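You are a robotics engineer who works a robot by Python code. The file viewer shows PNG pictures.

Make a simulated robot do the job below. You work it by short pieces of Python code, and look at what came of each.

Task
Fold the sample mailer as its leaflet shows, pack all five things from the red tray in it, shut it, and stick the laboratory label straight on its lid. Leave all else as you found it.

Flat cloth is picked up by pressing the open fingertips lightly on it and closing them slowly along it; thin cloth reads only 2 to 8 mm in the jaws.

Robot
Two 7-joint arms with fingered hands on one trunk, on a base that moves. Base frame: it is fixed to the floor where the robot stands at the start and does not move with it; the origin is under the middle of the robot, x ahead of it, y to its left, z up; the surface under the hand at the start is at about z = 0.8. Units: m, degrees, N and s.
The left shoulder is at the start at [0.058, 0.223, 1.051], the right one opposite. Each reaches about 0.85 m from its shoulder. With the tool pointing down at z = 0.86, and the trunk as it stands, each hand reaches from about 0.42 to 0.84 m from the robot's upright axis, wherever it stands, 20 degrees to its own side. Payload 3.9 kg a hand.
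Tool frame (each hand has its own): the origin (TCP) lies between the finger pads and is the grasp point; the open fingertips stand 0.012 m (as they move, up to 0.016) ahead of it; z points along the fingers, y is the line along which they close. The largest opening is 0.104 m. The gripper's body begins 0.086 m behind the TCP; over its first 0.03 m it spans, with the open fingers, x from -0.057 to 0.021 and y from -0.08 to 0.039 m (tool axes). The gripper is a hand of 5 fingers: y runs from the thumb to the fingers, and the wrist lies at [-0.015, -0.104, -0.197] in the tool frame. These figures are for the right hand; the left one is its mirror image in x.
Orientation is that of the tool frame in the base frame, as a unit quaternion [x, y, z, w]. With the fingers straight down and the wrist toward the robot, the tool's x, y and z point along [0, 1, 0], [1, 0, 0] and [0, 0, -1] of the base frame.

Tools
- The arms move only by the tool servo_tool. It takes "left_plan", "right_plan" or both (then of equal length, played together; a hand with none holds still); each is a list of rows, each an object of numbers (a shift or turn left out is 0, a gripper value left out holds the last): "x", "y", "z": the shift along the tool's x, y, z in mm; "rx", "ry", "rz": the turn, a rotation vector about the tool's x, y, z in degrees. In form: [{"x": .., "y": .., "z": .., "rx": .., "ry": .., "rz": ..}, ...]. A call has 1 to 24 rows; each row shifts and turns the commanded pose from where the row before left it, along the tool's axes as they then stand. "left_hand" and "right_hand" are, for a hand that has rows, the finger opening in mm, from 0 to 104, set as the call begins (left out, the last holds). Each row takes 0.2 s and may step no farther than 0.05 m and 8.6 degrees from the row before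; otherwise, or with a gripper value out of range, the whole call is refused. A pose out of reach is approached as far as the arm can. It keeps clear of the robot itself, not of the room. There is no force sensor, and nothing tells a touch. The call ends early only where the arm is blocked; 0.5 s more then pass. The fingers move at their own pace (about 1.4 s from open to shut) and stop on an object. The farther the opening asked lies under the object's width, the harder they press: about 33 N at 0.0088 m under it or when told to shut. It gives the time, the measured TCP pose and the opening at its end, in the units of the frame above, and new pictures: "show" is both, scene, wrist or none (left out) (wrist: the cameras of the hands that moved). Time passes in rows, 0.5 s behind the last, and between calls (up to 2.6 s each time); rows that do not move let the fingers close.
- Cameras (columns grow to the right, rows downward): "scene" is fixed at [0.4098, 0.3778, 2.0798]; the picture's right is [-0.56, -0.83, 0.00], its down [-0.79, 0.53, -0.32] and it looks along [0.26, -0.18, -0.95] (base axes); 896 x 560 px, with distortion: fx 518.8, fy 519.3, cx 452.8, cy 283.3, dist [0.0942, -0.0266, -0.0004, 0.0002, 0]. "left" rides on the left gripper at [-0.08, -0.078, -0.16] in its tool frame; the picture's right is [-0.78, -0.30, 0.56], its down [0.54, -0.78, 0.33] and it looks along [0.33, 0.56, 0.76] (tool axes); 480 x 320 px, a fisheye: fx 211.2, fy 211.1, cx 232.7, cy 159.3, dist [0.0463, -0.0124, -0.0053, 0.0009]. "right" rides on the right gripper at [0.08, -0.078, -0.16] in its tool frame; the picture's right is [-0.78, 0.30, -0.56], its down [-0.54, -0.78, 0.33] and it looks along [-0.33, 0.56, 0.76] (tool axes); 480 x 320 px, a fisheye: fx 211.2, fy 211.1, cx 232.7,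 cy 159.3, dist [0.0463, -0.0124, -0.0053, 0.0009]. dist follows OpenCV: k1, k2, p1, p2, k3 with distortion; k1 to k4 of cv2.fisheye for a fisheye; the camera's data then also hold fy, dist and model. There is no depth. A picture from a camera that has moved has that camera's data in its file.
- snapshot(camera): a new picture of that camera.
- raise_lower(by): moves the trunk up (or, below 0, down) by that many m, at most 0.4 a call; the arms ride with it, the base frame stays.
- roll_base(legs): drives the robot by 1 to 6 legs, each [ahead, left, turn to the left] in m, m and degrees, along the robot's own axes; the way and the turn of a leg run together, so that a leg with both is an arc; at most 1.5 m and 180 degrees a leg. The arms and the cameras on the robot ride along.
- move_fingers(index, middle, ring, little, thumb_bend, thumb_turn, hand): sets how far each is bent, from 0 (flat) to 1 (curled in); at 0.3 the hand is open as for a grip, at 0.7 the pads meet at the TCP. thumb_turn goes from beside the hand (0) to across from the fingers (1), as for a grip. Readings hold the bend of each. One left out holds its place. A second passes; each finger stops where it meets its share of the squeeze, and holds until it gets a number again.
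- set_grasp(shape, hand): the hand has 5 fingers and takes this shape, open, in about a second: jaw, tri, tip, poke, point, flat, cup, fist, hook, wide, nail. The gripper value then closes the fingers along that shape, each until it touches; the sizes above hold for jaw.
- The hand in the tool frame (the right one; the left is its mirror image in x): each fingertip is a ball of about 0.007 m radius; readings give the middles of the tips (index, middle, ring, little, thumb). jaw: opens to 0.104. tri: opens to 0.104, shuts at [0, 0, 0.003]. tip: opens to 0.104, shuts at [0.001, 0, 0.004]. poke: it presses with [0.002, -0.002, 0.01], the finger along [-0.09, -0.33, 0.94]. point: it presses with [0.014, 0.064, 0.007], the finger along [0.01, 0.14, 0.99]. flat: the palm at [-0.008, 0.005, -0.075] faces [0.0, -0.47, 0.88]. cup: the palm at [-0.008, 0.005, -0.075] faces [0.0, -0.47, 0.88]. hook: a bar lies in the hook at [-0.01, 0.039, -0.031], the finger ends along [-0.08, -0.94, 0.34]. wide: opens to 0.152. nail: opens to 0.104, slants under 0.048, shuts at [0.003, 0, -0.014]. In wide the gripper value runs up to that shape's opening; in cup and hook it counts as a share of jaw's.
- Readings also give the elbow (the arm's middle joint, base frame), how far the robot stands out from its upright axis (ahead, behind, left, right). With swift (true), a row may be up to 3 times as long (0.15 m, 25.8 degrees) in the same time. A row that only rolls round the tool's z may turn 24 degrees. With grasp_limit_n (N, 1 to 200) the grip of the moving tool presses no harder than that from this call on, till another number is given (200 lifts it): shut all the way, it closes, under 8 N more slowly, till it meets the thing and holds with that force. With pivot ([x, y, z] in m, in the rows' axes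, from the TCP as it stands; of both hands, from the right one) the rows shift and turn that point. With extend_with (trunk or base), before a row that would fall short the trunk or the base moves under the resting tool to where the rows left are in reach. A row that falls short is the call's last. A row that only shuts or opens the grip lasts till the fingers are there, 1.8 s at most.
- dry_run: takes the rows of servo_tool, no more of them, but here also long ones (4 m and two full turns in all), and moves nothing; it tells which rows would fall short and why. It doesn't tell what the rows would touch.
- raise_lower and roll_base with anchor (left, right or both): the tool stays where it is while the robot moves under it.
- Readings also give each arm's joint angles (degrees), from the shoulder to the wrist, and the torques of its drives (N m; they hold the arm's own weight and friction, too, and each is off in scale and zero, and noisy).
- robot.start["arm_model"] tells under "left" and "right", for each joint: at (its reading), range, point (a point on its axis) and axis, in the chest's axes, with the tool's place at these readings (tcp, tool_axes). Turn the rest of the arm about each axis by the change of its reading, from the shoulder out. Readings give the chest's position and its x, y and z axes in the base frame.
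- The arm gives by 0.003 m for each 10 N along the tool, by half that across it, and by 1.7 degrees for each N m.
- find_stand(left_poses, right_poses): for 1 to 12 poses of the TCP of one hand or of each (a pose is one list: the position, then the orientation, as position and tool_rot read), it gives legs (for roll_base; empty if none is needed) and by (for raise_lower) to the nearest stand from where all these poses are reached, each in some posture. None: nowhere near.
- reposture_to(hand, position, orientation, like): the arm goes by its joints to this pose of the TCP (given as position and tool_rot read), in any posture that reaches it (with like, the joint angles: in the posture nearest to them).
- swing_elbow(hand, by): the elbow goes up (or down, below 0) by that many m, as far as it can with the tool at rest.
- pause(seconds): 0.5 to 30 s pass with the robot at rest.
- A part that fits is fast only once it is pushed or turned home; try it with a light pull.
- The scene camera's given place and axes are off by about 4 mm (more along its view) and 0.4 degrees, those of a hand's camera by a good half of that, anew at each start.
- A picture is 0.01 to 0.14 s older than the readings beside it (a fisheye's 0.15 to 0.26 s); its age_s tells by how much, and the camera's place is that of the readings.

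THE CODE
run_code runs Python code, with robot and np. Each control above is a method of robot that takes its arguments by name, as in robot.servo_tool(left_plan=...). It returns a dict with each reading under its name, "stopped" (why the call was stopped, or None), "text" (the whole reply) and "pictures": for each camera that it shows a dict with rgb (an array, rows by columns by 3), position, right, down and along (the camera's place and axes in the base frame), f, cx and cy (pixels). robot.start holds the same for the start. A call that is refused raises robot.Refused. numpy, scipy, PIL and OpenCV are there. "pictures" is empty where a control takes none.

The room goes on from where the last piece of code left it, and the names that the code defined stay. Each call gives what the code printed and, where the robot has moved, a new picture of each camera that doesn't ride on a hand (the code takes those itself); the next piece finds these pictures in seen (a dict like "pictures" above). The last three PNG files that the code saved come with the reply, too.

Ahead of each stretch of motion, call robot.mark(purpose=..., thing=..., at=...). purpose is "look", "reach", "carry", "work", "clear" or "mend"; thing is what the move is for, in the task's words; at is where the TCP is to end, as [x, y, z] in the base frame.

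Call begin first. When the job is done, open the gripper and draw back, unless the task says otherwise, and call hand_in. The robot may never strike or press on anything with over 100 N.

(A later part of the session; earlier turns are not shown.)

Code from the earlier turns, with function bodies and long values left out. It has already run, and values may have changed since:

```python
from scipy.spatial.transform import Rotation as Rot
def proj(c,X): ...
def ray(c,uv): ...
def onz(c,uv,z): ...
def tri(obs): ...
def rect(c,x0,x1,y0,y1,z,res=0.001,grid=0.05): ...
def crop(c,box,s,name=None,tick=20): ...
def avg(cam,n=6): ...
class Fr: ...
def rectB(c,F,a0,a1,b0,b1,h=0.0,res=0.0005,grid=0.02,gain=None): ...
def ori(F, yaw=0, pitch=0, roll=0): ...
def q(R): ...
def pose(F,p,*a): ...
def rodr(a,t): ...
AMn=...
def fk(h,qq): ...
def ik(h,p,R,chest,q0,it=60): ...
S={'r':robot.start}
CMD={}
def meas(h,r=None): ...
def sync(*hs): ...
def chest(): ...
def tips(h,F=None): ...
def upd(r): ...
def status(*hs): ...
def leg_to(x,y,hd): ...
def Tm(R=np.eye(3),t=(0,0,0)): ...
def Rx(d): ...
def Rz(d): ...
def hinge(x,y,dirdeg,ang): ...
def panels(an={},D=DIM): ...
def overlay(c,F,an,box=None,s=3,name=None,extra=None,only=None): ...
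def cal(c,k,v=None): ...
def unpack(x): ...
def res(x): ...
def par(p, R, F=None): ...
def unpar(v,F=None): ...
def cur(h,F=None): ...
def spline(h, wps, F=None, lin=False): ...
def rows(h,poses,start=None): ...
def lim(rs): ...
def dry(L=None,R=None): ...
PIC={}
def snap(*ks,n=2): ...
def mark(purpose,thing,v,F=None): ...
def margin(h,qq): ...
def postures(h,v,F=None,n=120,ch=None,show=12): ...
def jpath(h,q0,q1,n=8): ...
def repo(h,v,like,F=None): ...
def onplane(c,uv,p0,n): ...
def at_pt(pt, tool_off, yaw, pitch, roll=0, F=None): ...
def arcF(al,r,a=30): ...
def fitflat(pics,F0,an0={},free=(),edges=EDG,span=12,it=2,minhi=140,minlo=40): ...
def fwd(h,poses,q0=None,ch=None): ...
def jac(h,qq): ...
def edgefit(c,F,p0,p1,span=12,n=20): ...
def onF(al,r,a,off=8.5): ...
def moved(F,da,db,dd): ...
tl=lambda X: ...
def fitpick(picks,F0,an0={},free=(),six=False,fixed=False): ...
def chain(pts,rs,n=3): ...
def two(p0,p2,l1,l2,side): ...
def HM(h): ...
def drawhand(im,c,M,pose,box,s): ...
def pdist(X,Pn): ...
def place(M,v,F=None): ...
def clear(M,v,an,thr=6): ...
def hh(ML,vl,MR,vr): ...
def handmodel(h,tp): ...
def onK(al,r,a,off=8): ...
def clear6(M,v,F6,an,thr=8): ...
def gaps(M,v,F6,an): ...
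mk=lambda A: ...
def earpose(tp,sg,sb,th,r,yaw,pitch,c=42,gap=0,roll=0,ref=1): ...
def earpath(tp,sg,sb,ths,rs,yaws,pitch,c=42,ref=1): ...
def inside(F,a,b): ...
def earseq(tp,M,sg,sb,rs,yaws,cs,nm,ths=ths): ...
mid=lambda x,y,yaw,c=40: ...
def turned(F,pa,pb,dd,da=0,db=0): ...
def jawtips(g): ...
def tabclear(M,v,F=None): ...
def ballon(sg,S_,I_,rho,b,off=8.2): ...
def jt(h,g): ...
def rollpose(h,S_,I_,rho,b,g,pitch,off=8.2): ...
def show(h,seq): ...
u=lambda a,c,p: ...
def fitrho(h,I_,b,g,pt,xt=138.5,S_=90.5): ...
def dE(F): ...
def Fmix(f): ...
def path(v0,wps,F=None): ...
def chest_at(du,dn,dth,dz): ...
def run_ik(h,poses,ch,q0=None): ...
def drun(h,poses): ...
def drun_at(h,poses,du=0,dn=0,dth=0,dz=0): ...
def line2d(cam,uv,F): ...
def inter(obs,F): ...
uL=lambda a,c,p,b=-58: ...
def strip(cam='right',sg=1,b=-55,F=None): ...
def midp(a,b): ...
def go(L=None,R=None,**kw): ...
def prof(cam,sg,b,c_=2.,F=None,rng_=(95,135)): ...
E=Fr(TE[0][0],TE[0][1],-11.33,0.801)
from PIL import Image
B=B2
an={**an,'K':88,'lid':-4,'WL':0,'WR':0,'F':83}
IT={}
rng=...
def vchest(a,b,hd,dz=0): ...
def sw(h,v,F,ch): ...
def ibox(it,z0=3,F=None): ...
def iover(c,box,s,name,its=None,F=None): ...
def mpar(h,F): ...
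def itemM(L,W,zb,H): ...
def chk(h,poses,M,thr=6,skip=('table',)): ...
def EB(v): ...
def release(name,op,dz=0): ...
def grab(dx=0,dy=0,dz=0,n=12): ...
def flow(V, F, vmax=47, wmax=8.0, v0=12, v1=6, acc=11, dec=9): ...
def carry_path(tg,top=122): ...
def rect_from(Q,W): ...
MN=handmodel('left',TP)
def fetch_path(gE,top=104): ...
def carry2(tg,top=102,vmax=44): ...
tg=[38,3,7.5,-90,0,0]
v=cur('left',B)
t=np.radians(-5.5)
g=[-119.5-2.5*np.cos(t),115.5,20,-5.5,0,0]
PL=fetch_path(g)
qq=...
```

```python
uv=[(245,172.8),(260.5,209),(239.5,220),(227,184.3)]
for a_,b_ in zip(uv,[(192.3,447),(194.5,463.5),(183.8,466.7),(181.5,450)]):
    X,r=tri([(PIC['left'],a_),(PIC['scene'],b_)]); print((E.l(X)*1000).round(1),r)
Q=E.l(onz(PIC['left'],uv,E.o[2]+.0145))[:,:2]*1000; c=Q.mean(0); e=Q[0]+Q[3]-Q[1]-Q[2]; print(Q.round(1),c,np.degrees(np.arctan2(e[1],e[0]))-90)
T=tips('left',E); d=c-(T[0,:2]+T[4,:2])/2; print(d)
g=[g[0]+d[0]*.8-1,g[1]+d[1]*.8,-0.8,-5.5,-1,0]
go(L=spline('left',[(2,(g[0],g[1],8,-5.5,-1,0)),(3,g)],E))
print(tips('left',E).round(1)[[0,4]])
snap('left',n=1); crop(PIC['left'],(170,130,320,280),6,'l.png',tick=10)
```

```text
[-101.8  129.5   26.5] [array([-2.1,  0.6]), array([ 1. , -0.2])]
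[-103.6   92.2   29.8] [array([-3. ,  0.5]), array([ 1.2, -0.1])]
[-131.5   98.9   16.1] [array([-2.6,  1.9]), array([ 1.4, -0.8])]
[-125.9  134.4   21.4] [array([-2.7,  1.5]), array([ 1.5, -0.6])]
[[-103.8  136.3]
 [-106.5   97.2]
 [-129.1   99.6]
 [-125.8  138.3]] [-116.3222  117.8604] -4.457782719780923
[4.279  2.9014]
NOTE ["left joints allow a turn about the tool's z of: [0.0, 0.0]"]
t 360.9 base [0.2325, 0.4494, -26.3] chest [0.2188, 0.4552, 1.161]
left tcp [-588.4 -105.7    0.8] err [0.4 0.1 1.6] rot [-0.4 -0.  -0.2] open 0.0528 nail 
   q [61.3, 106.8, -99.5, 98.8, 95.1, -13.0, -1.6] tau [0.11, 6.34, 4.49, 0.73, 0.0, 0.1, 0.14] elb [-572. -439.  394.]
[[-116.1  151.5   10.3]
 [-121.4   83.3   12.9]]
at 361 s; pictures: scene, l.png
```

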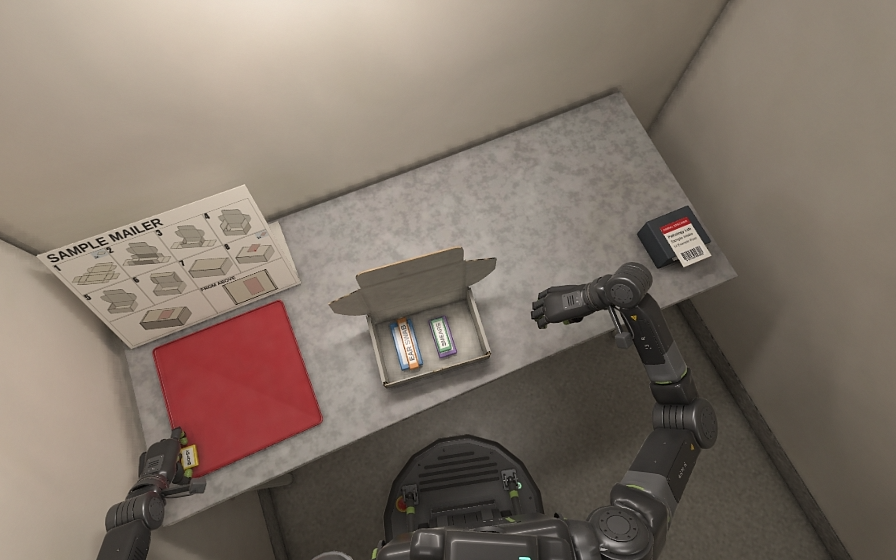

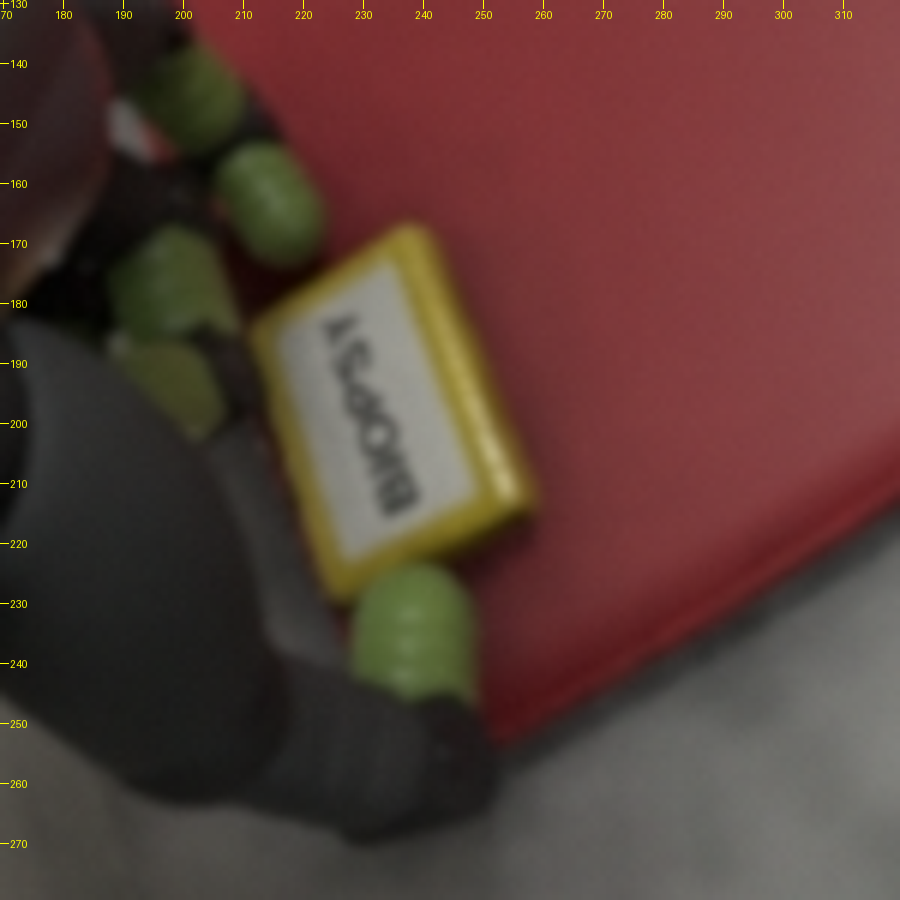

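```python
P=[unpar([g[0],g[1],c_,-5.5,p_,0],E) for c_,p_ in ((-2.2,0.8),(-3.6,1),(-4.8,1),(-4.8,1),(-4.8,1))]
go(L=P,lh=0,grasp_limit_n=5)
print(tips('left',E).round(1)[[0,4]]); print(np.array(S['r']['left_fingertips'])[[0,4]]*1000)
snap('left',n=1); a=crop(PIC['left'],(170,130,320,280),5,tick=10)
mark('carry','biopsy',[-8,0,-6])
v=cur('left',B); go(L=spline('left',[(4,(v[0],v[1],v[2]+30,v[3],1,0))],B))
print(np.array(S['r']['left_fingertips'])[[0,4]]*1000)
snap('left',n=1); b=crop(PIC['left'],(170,130,320,280),5,tick=10)
Image.fromarray(np.hstack([np.array(a),np.array(b)])).save('l.png')
```

```text
NOTE ["left joints allow a turn about the tool's z of: [0.0, 0.0]"]
t 362.4 base [0.2325, 0.4494, -26.3] chest [0.218, 0.4544, 1.1612]
left tcp [-590.  -105.4   -2.9] err [-1.1  0.3  1.9] rot [-0.1 -0.1 -0.4] open 0.0433 nail 
   q [61.6, 106.7, -101.4, 98.6, 96.7, -9.8, -3.4] tau [0.8, 5.88, 5.04, 0.94, 0.09, 0.48, 0.14] elb [-573. -437.  393.]
[[-117.4  146.1   11.9]
 [-121.5   88.6   12. ]]
[[ -0.8  28.3 -14.3]
 [ -1.8 -29.3 -15.5]]
NOTE ["left joints allow a turn about the tool's z of: [0.0, 0.0]"]
t 363.8 base [0.2325, 0.4494, -26.3] chest [0.2185, 0.4546, 1.1612]
left tcp [-588.6 -106.6   25.9] err [ 0.3 -0.8  0.7] rot [-0.1 -0.1 -0.4] open 0.0432 nail 
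   q [62.1, 110.1, -97.3, 101.5, 96.8, -14.3, -3.5] tau [1.18, 6.31, 6.07, 0.56, 0.12, 0.62, 0.13] elb [-568. -452.  406.]
[[ -0.8  28.3 -14.3]
 [ -0.1 -29.4 -13.8]]
at 364 s; pictures: scene, l.png
```

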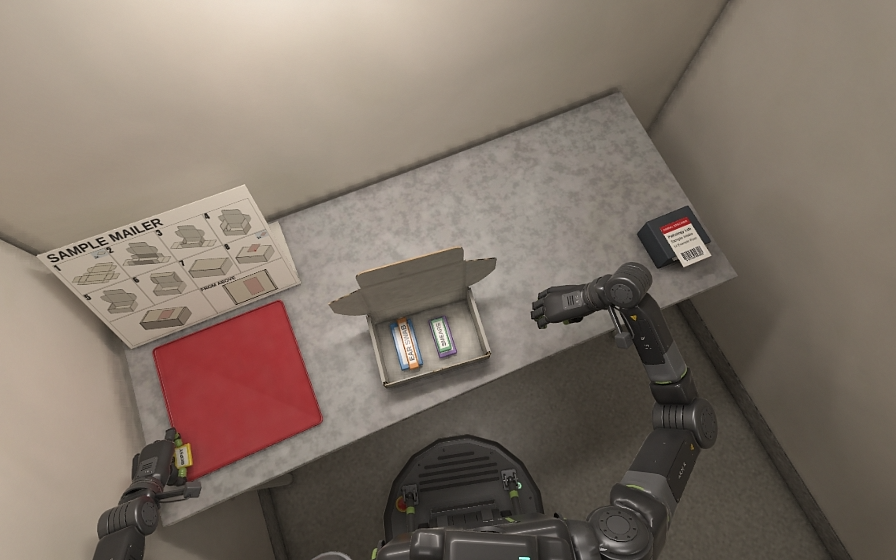

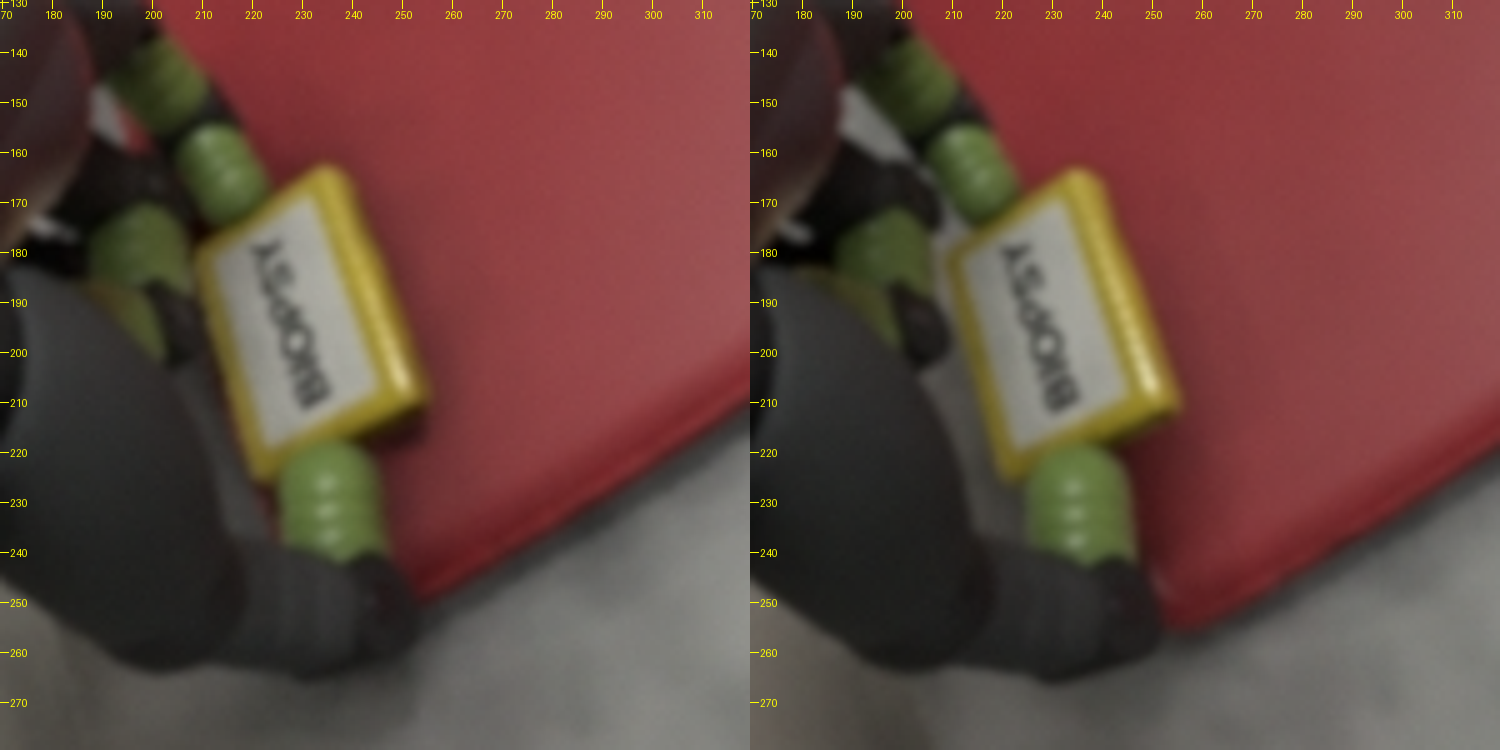

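```python
TP=np.array(S['r']['left_fingertips'])*1000; TP[0,1]+=5; TP[4,1]-=5; MN=handmodel('left',TP); MN['item']=itemM(34,47,-7,12)
sc2=PIC['scene']; snap('scene',n=3); print((B.l(onz(PIC['scene'],[(410,318),(422.3,363),(428.5,319.3),(439,355.8)],B.o[2]+.016))*1000).round(1)[:,:2].tolist())
crop(PIC['scene'],(380,300,470,380),10,'sc.png',tick=5)
tg=[-9,-1,-4.2,0,1,0]; PL=carry2(tg,top=100); chk('left',PL,MN,thr=10); fwd('left',PL); drun('left',PL)
```

```text
[[-30.0, 65.3], [-29.3, -52.9], [14.0, 49.1], [14.8, -47.2]]
clear {} rows 21 max step [42.5  0.1]
[(0, 37), (0, 37), (0, 34), (0, 29), (0, 23), (0, 19), (0, 15), (0, 12), (0, 11), (0, 10), (0, 11), (0, 13), (0, 16), (0, 20), (0, 22), (0, 22), (0, 24), (0, 26), (0, 28), (0, 29), (0, 29)] [ 68.  24. -92. 105.  27. -86.  94.] elb [-324. -126.  229.]
['every row is in reach']
at 364 s; pictures: scene, sc.png
```

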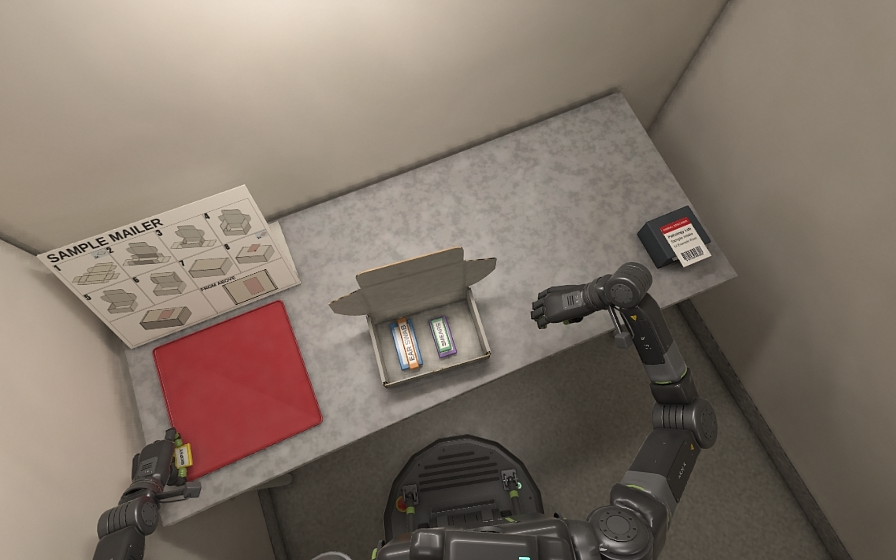

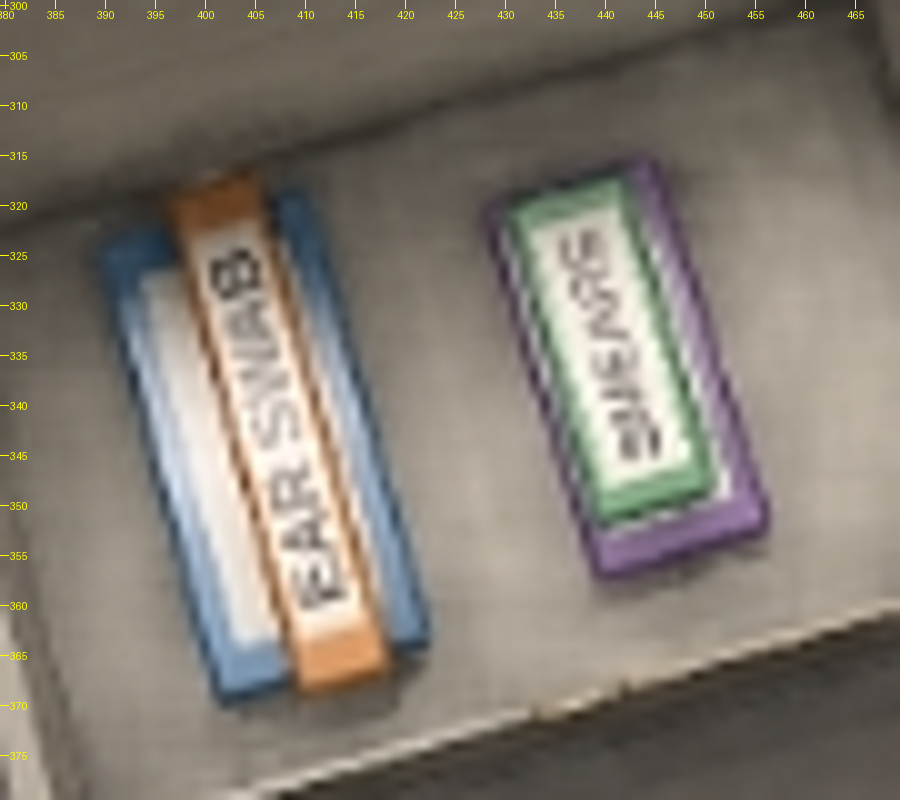

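```python
tg=[-5.5,-1,-4.2,0,1,0]; PL=carry2(tg,top=100)
mark('carry','biopsy',tg)
go(L=PL)
print(np.array(S['r']['left_fingertips'])[[0,4]]*1000); print(tips('left').round(1)[[0,4]])
snap('left',n=2); crop(PIC['left'],(120,80,380,320),4,'l.png')
```

```text
NOTE ["left joints allow a turn about the tool's z of: [70.0, -100.0]"]
t 368.3 base [0.2325, 0.4494, -26.3] chest [0.2197, 0.4528, 1.1601]
left tcp [-4.5  3.  -2.3] err [1.  4.  1.9] rot [ 0.   0.2 -0. ] open 0.0433 nail 
   q [70.0, 23.8, -93.4, 105.0, 28.1, -85.6, 94.8] tau [11.43, -0.87, 4.87, 2.63, -0.33, -0.07, 0.15] elb [-319. -118.  236.]
[[ -0.8  28.3 -14.3]
 [ -1.  -28.9 -14.6]]
[[ -3.7  31.1  12.5]
 [ -3.5 -26.1  11.8]]
at 368 s; pictures: scene, l.png
```

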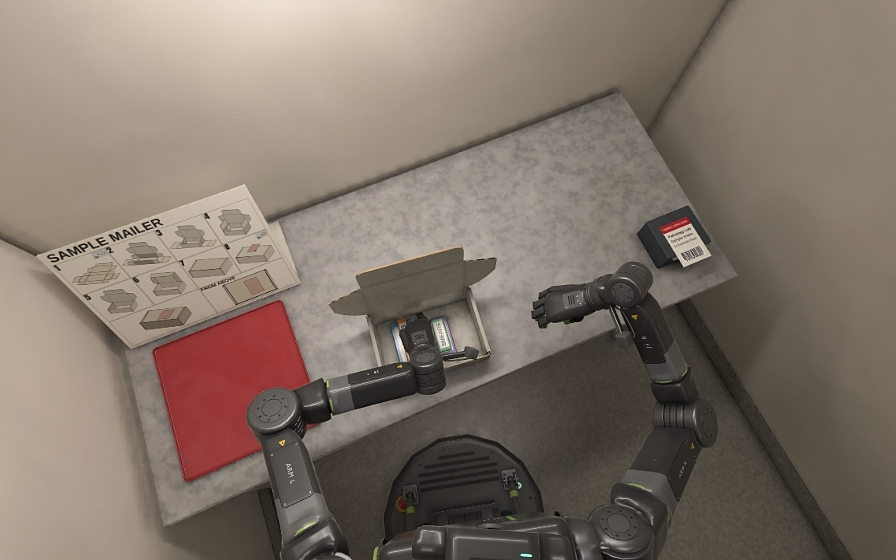

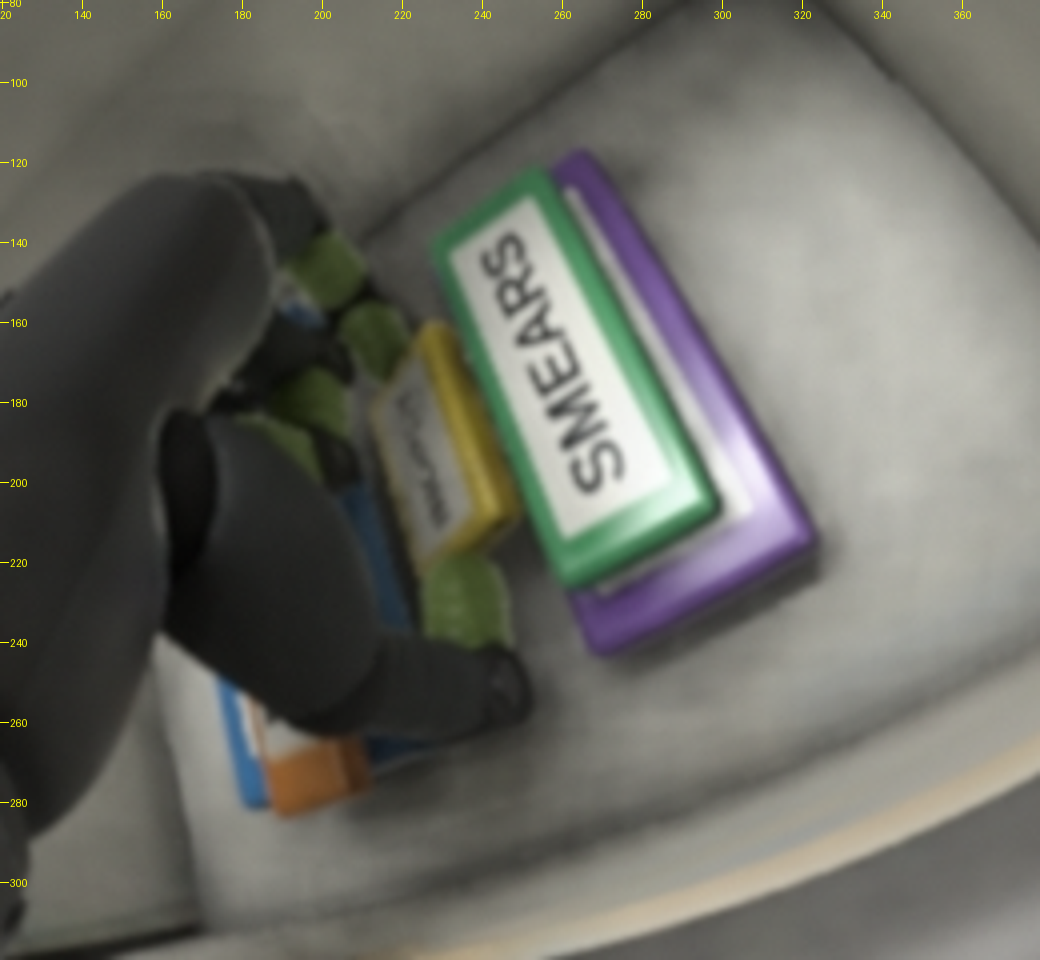

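```python
go(L=[unpar([-9,-2,-3.2,0,1,0],B),unpar([-11.5,-2.5,-3.2,0,1,0],B)],quiet=True)
v=cur('left',B); mark('clear','biopsy',v)
go(L=[unpar([-11.5,-2.5,-1,0,1,0],B)]*2,lh=54)
snap('left',n=2); crop(PIC['left'],(120,80,380,320),4,'l.png')
```

```text
NOTE ["left joints allow a turn about the tool's z of: [70.0, -100.0]"]
NOTE ["left joints allow a turn about the tool's z of: [70.0, -100.0]"]
t 370.0 base [0.2325, 0.4494, -26.3] chest [0.2202, 0.4524, 1.16]
left tcp [-11.4  -0.5  -1.3] err [ 0.1  2.  -0.3] rot [-0.   0.4  0. ] open 0.0512 nail 
   q [69.9, 25.0, -93.4, 106.3, 28.0, -85.9, 94.8] tau [13.1, -1.65, 5.89, 3.56, -0.54, -0.19, 0.17] elb [-327. -123.  238.]
at 370 s; pictures: scene, l.png
```

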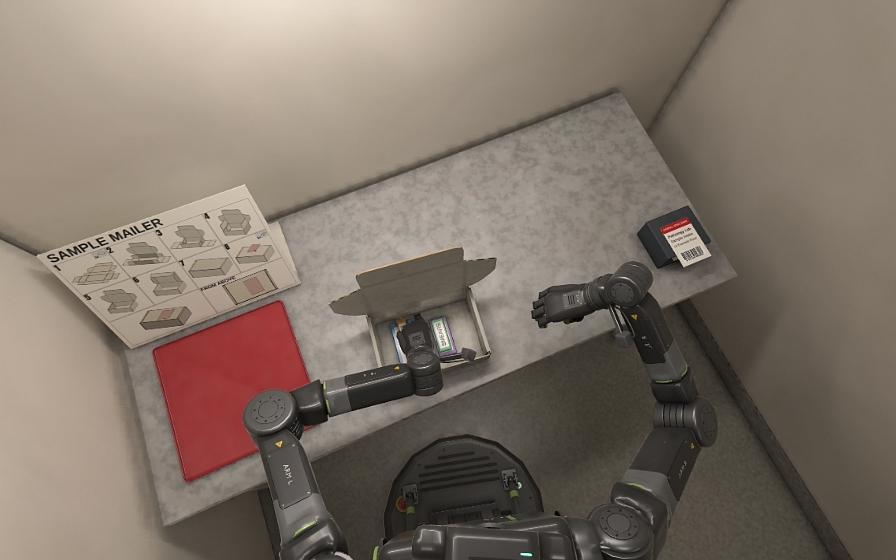

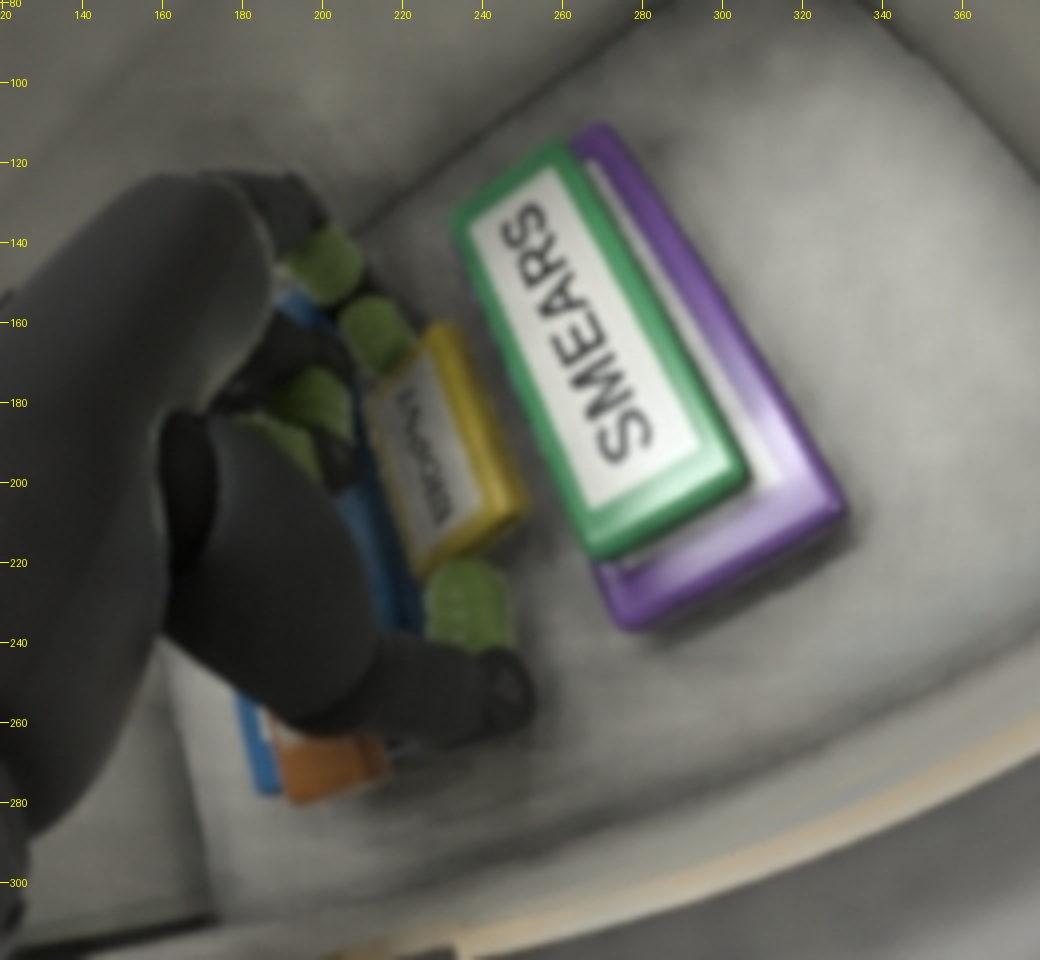

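```python
snap('left','right',n=2); crop(PIC['left'],(120,80,380,320),4,'l.png'); overlay(PIC['right'],B,an,(180,0,430,170),6,'r.png',only=['lid','T','WL','WR'])
print(S['r']['left_joint angles'],S['r']['right_joint angles'])
```

```text
[69.9, 25.0, -93.4, 106.3, 28.0, -85.9, 94.8] [45.3, 45.4, -21.8, 96.4, -89.1, 98.6, 127.9]
at 370 s; pictures: l.png, r.png
```

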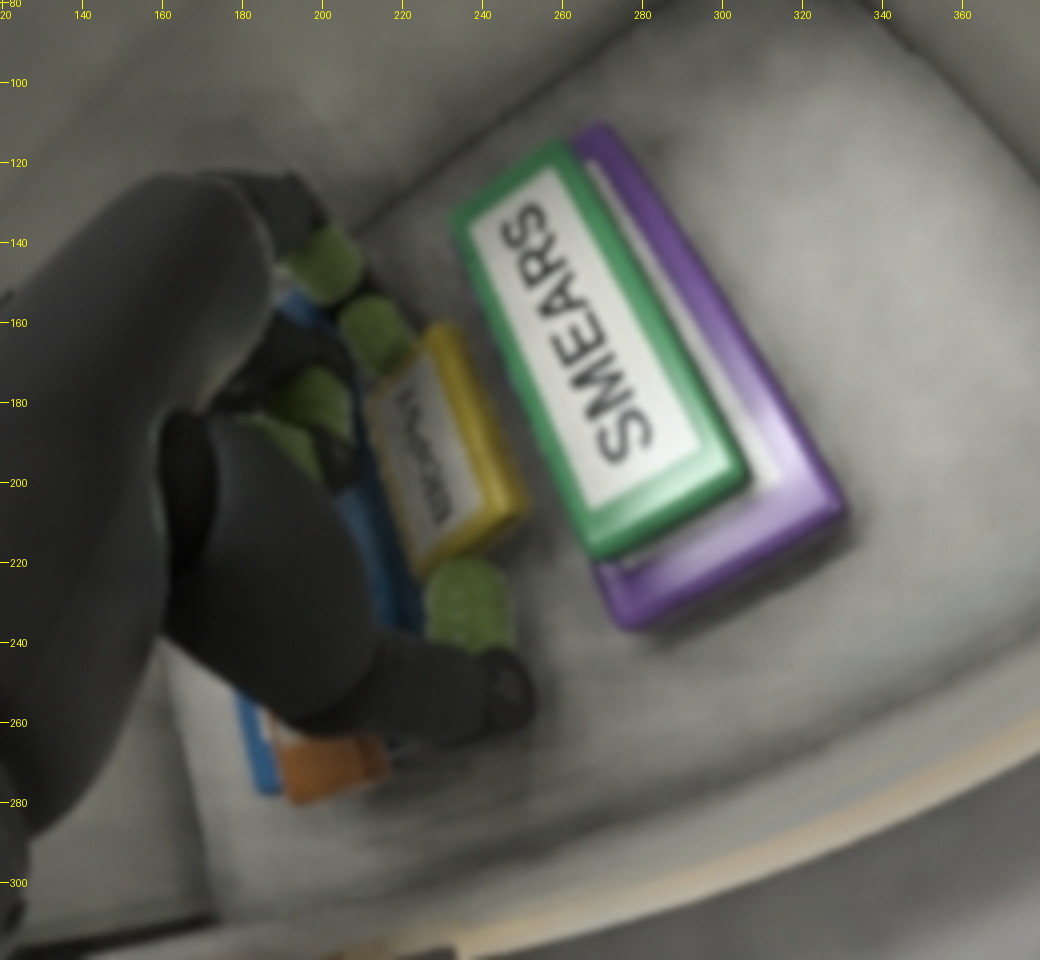

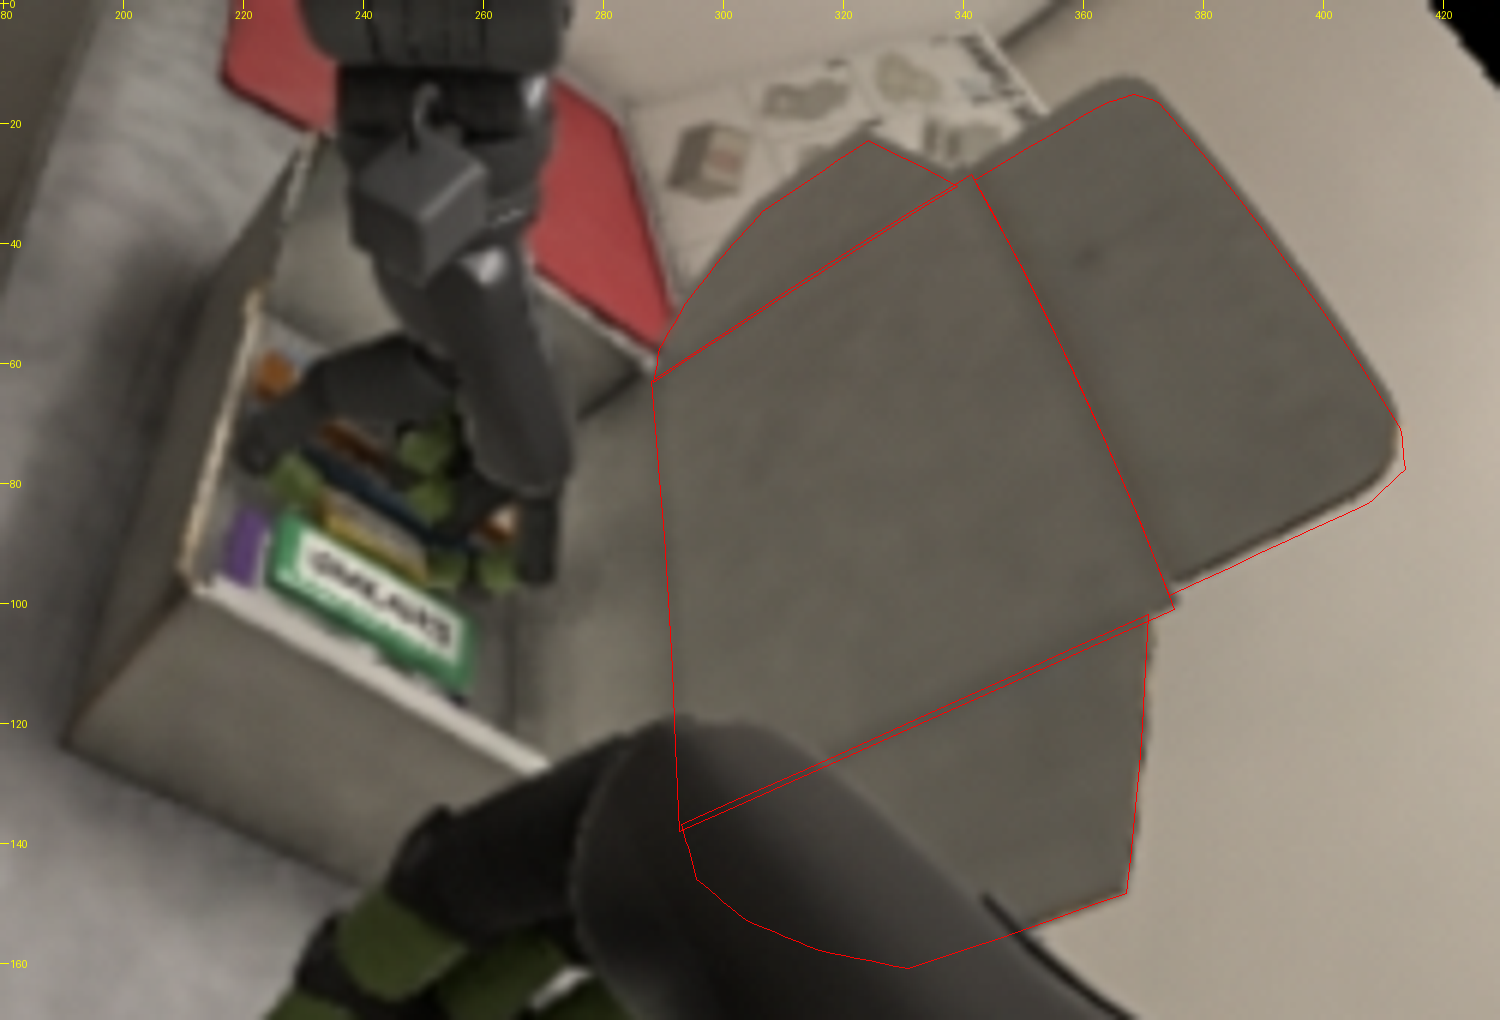

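```python
go(L=[unpar([-11.5,-2.5,c_,0,1,0],B) for c_ in (1,4,6,6)],lh=66,grasp_limit_n=20)
print(np.array(S['r']['left_fingertips'])[[0,4]]*1000); print(tips('left').round(1)[[0,4]])
snap('left',n=2); crop(PIC['left'],(120,80,380,320),4,'l.png')
```

```text
NOTE ["left joints allow a turn about the tool's z of: [70.0, -100.0]"]
t 371.4 base [0.2325, 0.4494, -26.3] chest [0.2199, 0.4524, 1.16]
left tcp [-10.    2.1   8.7] err [1.5 4.6 2.7] rot [-0.2  0.1 -0. ] open 0.0641 nail 
   q [70.6, 25.1, -92.6, 106.9, 28.8, -86.7, 94.4] tau [10.43, -0.61, 3.96, 3.45, 0.24, -0.36, 0.07] elb [-327. -122.  243.]
[[ -0.1  41.1  -2.1]
 [  2.2 -41.2  -4.2]]
[[ -9.9  43.1  11.7]
 [-12.2 -39.2  12. ]]
at 371 s; pictures: scene, l.png
```

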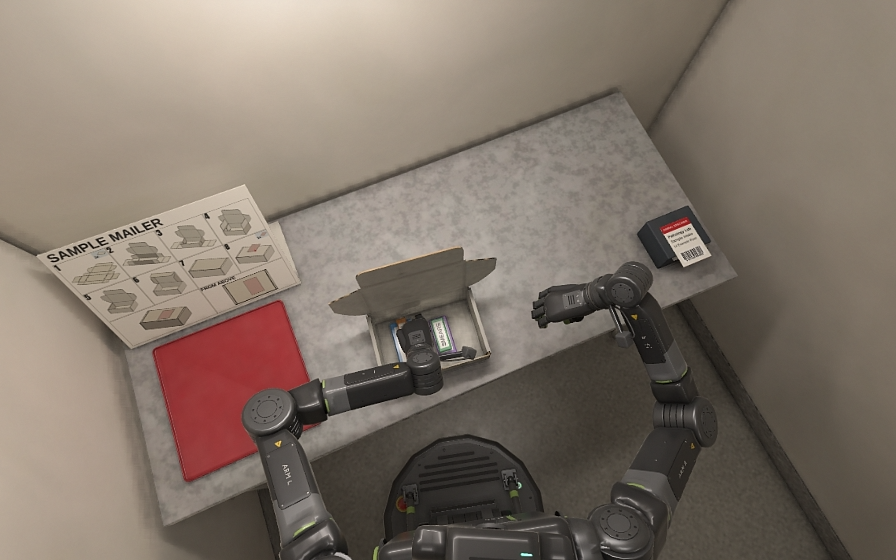

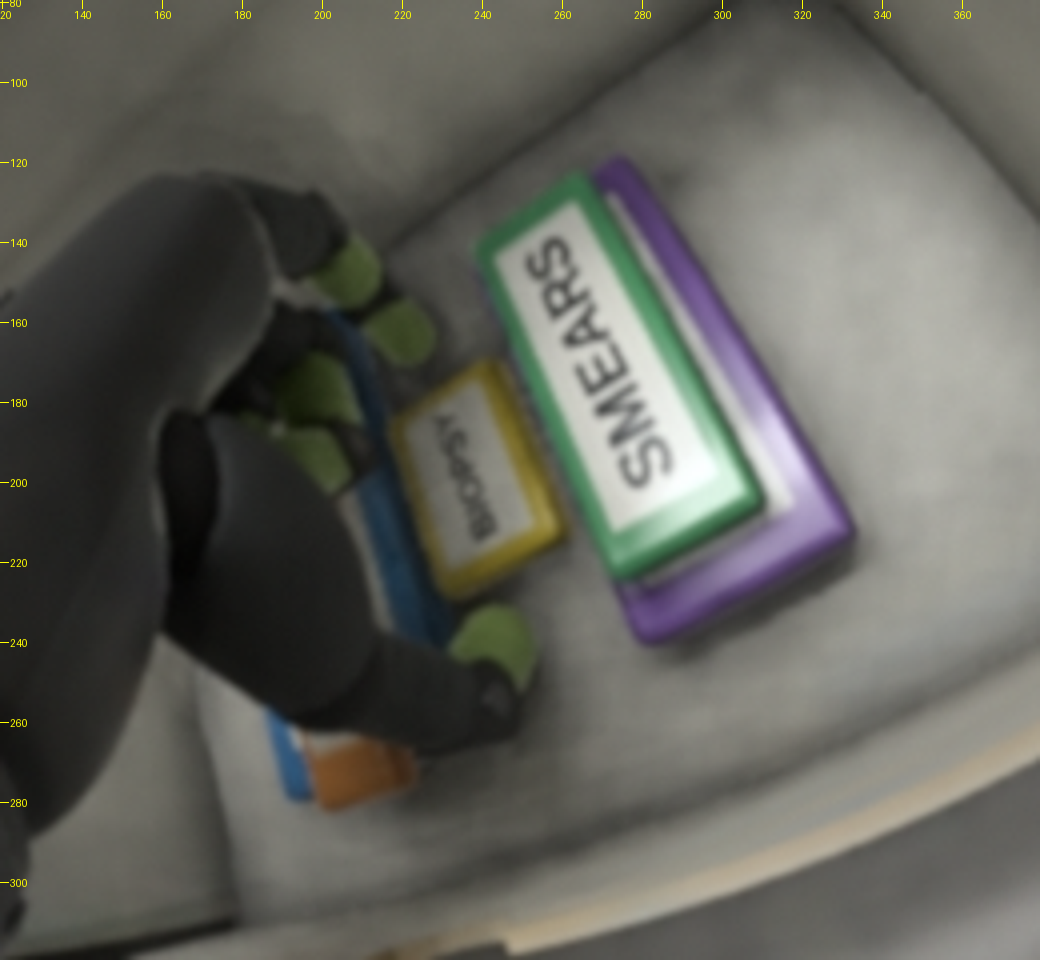

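```python
ea=np.array([1.,0,0]); rad=np.radians
HG=np.array([0,83.8,83.0])   # lid hinge in B (mm)
def PB(p,y,z,F=None):
    F=F or B; y=np.array(y,float); z=np.array(z,float); z/=np.linalg.norm(z); y=y-z*(y@z); y/=np.linalg.norm(y)
    return F.w(np.array(p)/1000),F.R@np.array([np.cross(y,z),y,z]).T
def eu(ph): return np.array([0,-np.sin(rad(ph)),np.cos(rad(ph))])
def nl(ph): return np.array([0,np.cos(rad(ph)),np.sin(rad(ph))])
def tuckpose(ph,th,pitch,a=-15,l=62,back=0):
    P=HG+a*ea+160*eu(ph)+l*eu(ph+th); z=-eu(pitch); return PB(P-z*(3.3+back),nl(pitch),z)
def wingpt(sg,ph,th,u,v): return HG+sg*116*ea+u*eu(ph)+v*(sg*np.cos(rad(th))*ea-np.sin(rad(th))*nl(ph))
def wingpose(sg,ph,th,psi,rw,u=118,v=54,back=0,dy=0,dz=0):
    # hand turned psi about the vertical, raised by rw above the horizontal
    P=wingpt(sg,ph,th,u,v); ev=np.array([sg*np.cos(rad(psi)),-np.sin(rad(psi)),0]); y=np.array([sg*np.sin(rad(psi)),np.cos(rad(psi)),0])
    z=-(np.cos(rad(rw))*ev+np.sin(rad(rw))*np.array([0,0,1.])); return PB(P-z*(3.3+back)+y*dy+[0,0,dz],y,z)
def anl(ph,T=0,W=0,WR=None): return {**an,'lid':ph+90-an['K'],'T':T,'WL':W,'WR':W if WR is None else WR}
def placeP(M,pose):
    p=B.l(pose[0])*1000; R=B.R.T@pose[1]; return {k:np.c_[p+s[:,:3]@R.T,s[:,3]] for k,s in M.items()}
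def clearP(M,pose,an_,thr=6,skip=()):
    W=placeP(M,pose); out=[]
    for k,s in W.items():
        t=(s[:,2]-s[:,3]).min()
        if t<thr: out.append((k,'table',round(t)))
        for n,P_ in panels(an_).items():
            if P_[:,2].max()<1 or n in ('FL','FR','KL','KR') or n in skip: continue
            d=(pdist(s[:,:3],P_+[0,0,2])-s[:,3]-1.3).min()
            if d<thr: out.append((k,n,round(d)))
    return out
def handgap(ML,pl,MR,pr):
    A=np.vstack(list(placeP(ML,pl).values())); C=np.vstack(list(placeP(MR,pr).values()))
    return round((np.linalg.norm(A[:,None,:3]-C[None,:,:3],axis=2)-A[:,None,3]-C[None,:,3]).min())
def trace(h,poses,q0=None,every=1):
    qq=np.array(S['r'][h+'_joint angles']) if q0 is None else q0
    for i,(p,R) in enumerate(poses):
        qq,e,el,wr=ik(h,p,R,chest(),qq)
        if i%every==0 or i==len(poses)-1: print(i,round(e*1000),qq.round(),'m',round(margin(h,qq)),'elb',(B.l(el)*1000).round())
    return qq
def slerp_path(p0,p1,n):
    r=Rot.from_matrix(p0[1].T@p1[1]).as_rotvec(); return [(p0[0]+(p1[0]-p0[0])*s,p0[1]@Rot.from_rotvec(r*s).as_matrix()) for s in np.arange(1,n+1)/n]
ML=handmodel('left',jt('left',2)); MR=handmodel('right',jt('right',2))
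pre=tuckpose(-5,0,10,back=40); P1_=slerp_path(CMD['left'],pre,8)
TK=[tuckpose(np.interp(t,[0,40,95],[-5,-12,-12]),t,np.interp(t,[0,95],[10,72])) for t in np.linspace(0,95,9)]
q_=trace('left',P1_+TK,every=2)
for t,p in zip(np.linspace(0,95,9),TK): print(round(t),clearP(ML,p,anl(np.interp(t,[0,40,95],[-5,-12,-12]),t)))
WS=[(-5,0,8,15),(-10,30,30,15),(-10,60,52,15),(-10,97,70,15),(10,97,70,15),(25,97,70,15),(40,95,70,15),(45,95,70,15)]
WLp=[wingpose(-1,*w) for w in WS]; WRp=[wingpose(1,*w) for w in WS]
print('left');trace('left',slerp_path(TK[-1],WLp[0],6)+WLp,q_)
print('right');trace('right',slerp_path(CMD['right'],WRp[0],10)+WRp)
for w,a_,b_ in zip(WS,WLp,WRp): print(w,clearP(ML,a_,anl(w[0],58,w[1]),thr=10),handgap(ML,a_,MR,b_))
```

```text
0 0 [ 74.  26. -90. 109.  32. -89.  93.] m 26 elb [-329. -113.  260.]
2 0 [ 82.  26. -84. 110.  40. -93.  88.] m 22 elb [-330. -103.  304.]
4 0 [ 90.  26. -79. 106.  47. -96.  82.] m 19 elb [-325.  -97.  349.]
6 0 [ 98.  24. -74.  99.  52. -98.  74.] m 17 elb [-315.  -97.  393.]
8 0 [ 99.  23. -75.  95.  51. -95.  72.] m 20 elb [-313.  -96.  394.]
10 0 [ 97.  26. -80. 109.  35. -96.  82.] m 19 elb [-328.  -99.  385.]
12 0 [ 95.  27. -89. 118.  15. -99.  91.] m 16 elb [-332.  -99.  369.]
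14 0 [  92.   25. -101.  123.   -8. -107.   99.] m 8 elb [-322.  -96.  346.]
16 0 [  87.   21. -114.  118.  -30. -114.  104.] m 1 elb [-303.  -94.  320.]
0 [('f0', 'T', 0), ('f1', 'T', 0), ('f2', 'T', 0), ('f3', 'T', -3), ('th', 'T', 0)]
12 [('f0', 'T', 0), ('f1', 'T', 0), ('f2', 'T', 0), ('f3', 'T', -2), ('th', 'T', 0)]
24 [('f0', 'T', 0), ('f1', 'T', 0), ('f2', 'T', 0), ('f3', 'T', -2), ('th', 'T', 0)]
36 [('f0', 'T', 0), ('f1', 'T', 0), ('f2', 'T', 0), ('f3', 'T', -1), ('th', 'T', 0)]
48 [('f0', 'T', 0), ('f1', 'T', 0), ('f2', 'T', 0), ('f3', 'T', 0), ('th', 'T', 0)]
59 [('f0', 'T', 0), ('f1', 'T', 0), ('f2', 'T', 1), ('f3', 'T', 1), ('th', 'T', 0)]
71 [('f0', 'T', 0), ('f1', 'T', 0), ('f2', 'T', 1), ('f3', 'T', 2), ('th', 'T', 0)]
83 [('f0', 'T', 0), ('f1', 'T', 0), ('f2', 'T', 1), ('f3', 'T', 3), ('th', 'T', 0)]
95 [('f0', 'T', -1), ('f1', 'T', -1), ('f2', 'T', 1), ('f3', 'T', 4), ('th', 'T', 0)]
left
0 0 [  87.   32. -110.  125.  -25. -102.  116.] m 13 elb [-364. -112.  319.]
1 0 [  86.   45. -106.  129.  -20.  -86.  127.] m 15 elb [-425. -143.  324.]
2 0 [  87.   56. -104.  129.  -15.  -66.  139.] m 15 elb [-476. -185.  331.]
3 0 [  86.   66. -102.  125.  -13.  -43.  151.] m 19 elb [-511. -225.  336.]
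4 0 [ 82.  71. -98. 117. -15. -21. 165.] m 7 elb [-528. -253.  333.]
5 0 [ 64.  72. -77. 106. -13.   2. 171.] m 1 elb [-534. -270.  305.]
6 0 [ 64.  72. -77. 106. -13.   2. 171.] m 1 elb [-534. -270.  305.]
7 0 [ 60.  72. -77. 125. -11. -38. 171.] m 1 elb [-533. -272.  296.]
8 0 [ 58.  56. -77. 134. -13. -84. 168.] m 4 elb [-481. -216.  248.]
9 0 [  56.   34.  -75.  127.  -21. -114.  163.] m 1 elb [-377. -165.  192.]
10 0 [  38.   29.  -65.  132.  -38. -112.  150.] m 3 elb [-362. -222.  120.]
11 0 [  34.   29.  -69.  133.  -43. -113.  153.] m 2 elb [-366. -239.  109.]
12 0 [  30.   31.  -72.  132.  -47. -112.  157.] m 3 elb [-374. -258.  101.]
13 0 [  29.   31.  -73.  131.  -48. -112.  158.] m 3 elb [-376. -263.   98.]
right
0 0 [ 47.  42. -21.  91. -88.  97. 135.] m 18 elb [ 436. -323.  192.]
1 0 [ 47.  40. -20.  87. -86.  95. 141.] m 20 elb [ 427. -314.  188.]
2 0 [ 47.  38. -19.  83. -85.  92. 148.] m 23 elb [ 419. -308.  183.]
3 0 [ 47.  36. -17.  81. -84.  88. 156.] m 16 elb [ 411. -304.  176.]
4 0 [ 45.  34. -16.  80. -83.  84. 163.] m 9 elb [ 404. -303.  169.]
5 0 [ 45.  36. -20.  80. -79.  75. 171.] m 1 elb [ 411. -309.  172.]
6 0 [ 58.  50. -53.  81. -52.  50. 171.] m 1 elb [ 463. -322.  241.]
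7 0 [ 68.  54. -72.  83. -36.  36. 170.] m 2 elb [ 474. -319.  276.]
8 0 [ 74.  54. -83.  85. -24.  26. 171.] m 1 elb [ 475. -313.  292.]
9 0 [ 78.  53. -90.  88. -11.  15. 170.] m 2 elb [ 474. -307.  302.]
10 0 [ 78.  53. -90.  88. -11.  15. 170.] m 2 elb [ 474. -307.  302.]
11 0 [ 77.  57. -92. 111.  -9. -25. 171.] m 1 elb [ 485. -327.  303.]
12 0 [ 72.  48. -90. 124.  -9. -68. 171.] m 1 elb [ 455. -290.  276.]
13 0 [  70.   29.  -88.  121.  -10. -101.  171.] m 1 elb [ 377. -226.  242.]
14 0 [  65.   31.  -90.  127.  -16. -106.  171.] m 1 elb [ 381. -241.  220.]
15 0 [  60.   31.  -91.  129.  -22. -108.  171.] m 1 elb [ 381. -256.  197.]
16 0 [  53.   32.  -92.  129.  -29. -107.  171.] m 1 elb [ 383. -278.  172.]
17 0 [  51.   32.  -92.  128.  -32. -106.  171.] m 1 elb [ 383. -287.  163.]
(-5, 0, 8, 15) [('f0', 'WL', -1), ('f1', 'WL', 0), ('f2', 'WL', 1), ('f3', 'WL', 3), ('th', 'WL', 0)] 324
(-10, 30, 30, 15) [('f0', 'WL', -1), ('f1', 'WL', 1), ('f2', 'WL', 5), ('f3', 'WL', 7), ('th', 'WL', 0)] 302
(-10, 60, 52, 15) [('f0', 'WL', -1), ('f1', 'WL', 1), ('f2', 'WL', 4), ('f3', 'WL', 8), ('th', 'WL', 0)] 257
(-10, 97, 70, 15) [('f0', 'WL', -2), ('f1', 'WL', 0), ('f2', 'WL', 4), ('th', 'WL', -4)] 66
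(10, 97, 70, 15) [('f0', 'WL', -2), ('f1', 'WL', 0), ('f2', 'WL', 5), ('th', 'WL', -4)] 66
(25, 97, 70, 15) [('f0', 'WL', -2), ('f1', 'WL', 0), ('f2', 'WL', 6), ('th', 'WL', -3)] 66
(40, 95, 70, 15) [('f0', 'WL', -2), ('f1', 'WL', 0), ('f2', 'WL', 6), ('f3', 'SL', 9), ('th', 'WL', -2)] 70
(45, 95, 70, 15) [('f0', 'WL', -2), ('f1', 'WL', 1), ('f2', 'WL', 6), ('f2', 'IL', 10), ('f3', 'SL', -1), ('f3', 'IL', 1), ('th', 'WL', -2)] 70
at 371 s; pictures: none, as the robot has not moved
```

```python
def vchestB(a,b,hd=0,dz=0):
    e=E.l(B.w([a/1000,b/1000,0]))*1000; return vchest(e[0],e[1],B.deg-E.deg+hd,dz)
print('now',B.l(np.r_[S['r']['robot x, y, heading'][:2],0.8])*1000, S['r']['robot x, y, heading'][2]-B.deg)
def best(h,poses,ch,n=40,show=3):
    m=AMn[h]['rg']; res=[]
    for i in range(n):
        q0,e,el,wr=ik(h,*poses[0],ch,rng.uniform(m[:,0],m[:,1]))
        if e>1e-3 or any(abs(q0-r[1]).max()<15 for r in res): continue
        qq=q0; mm=margin(h,q0); els=[el]
        for p in poses[1:]:
            qq,e,el,wr=ik(h,*p,ch,qq); mm=min(mm,margin(h,qq) if e<1e-3 else -1); els.append(el)
        res.append((mm,q0,qq,B.l(np.array(els))*1000))
    res.sort(key=lambda r:-r[0])
    for r in res[:show]: print('  ',round(r[0]),r[1].round(),r[2].round(),r[3][0].round(),r[3][-1].round())
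    return res
def wingseq(sg,rw=15,pe=70):
    return [wingpose(sg,ph,th,ps,rw) for ph,th,ps in [(-5,0,8),(-8,15,19),(-10,30,30),(-10,45,41),(-10,60,52),(-10,80,(52+pe)/2),(-10,97,pe),(10,97,pe),(25,97,pe),(42,95,pe)]]
for b_ in (-480,-540,-590):
    for rw in (15,):
        print(b_,rw); best('left',wingseq(-1,rw),vchestB(0,b_))
```

```text
now [ -28.9031 -470.8668   -1.    ] -7.905692099652505
-480 15
Traceback (most recent call last):
  File "code185", line 20, in <module>
    print(b_,rw); best('left',wingseq(-1,rw),vchestB(0,b_))
                  ~~~~^^^^^^^^^^^^^^^^^^^^^^^^^^^^^^^^^^^^^
  File "code185", line 7, in best
    q0,e,el,wr=ik(h,*poses[0],ch,rng.uniform(m[:,0],m[:,1]))
                                 ^^^^^^^^^^^
AttributeError: 'range' object has no attribute 'uniform'
at 371 s; pictures: none, as the robot has not moved
```

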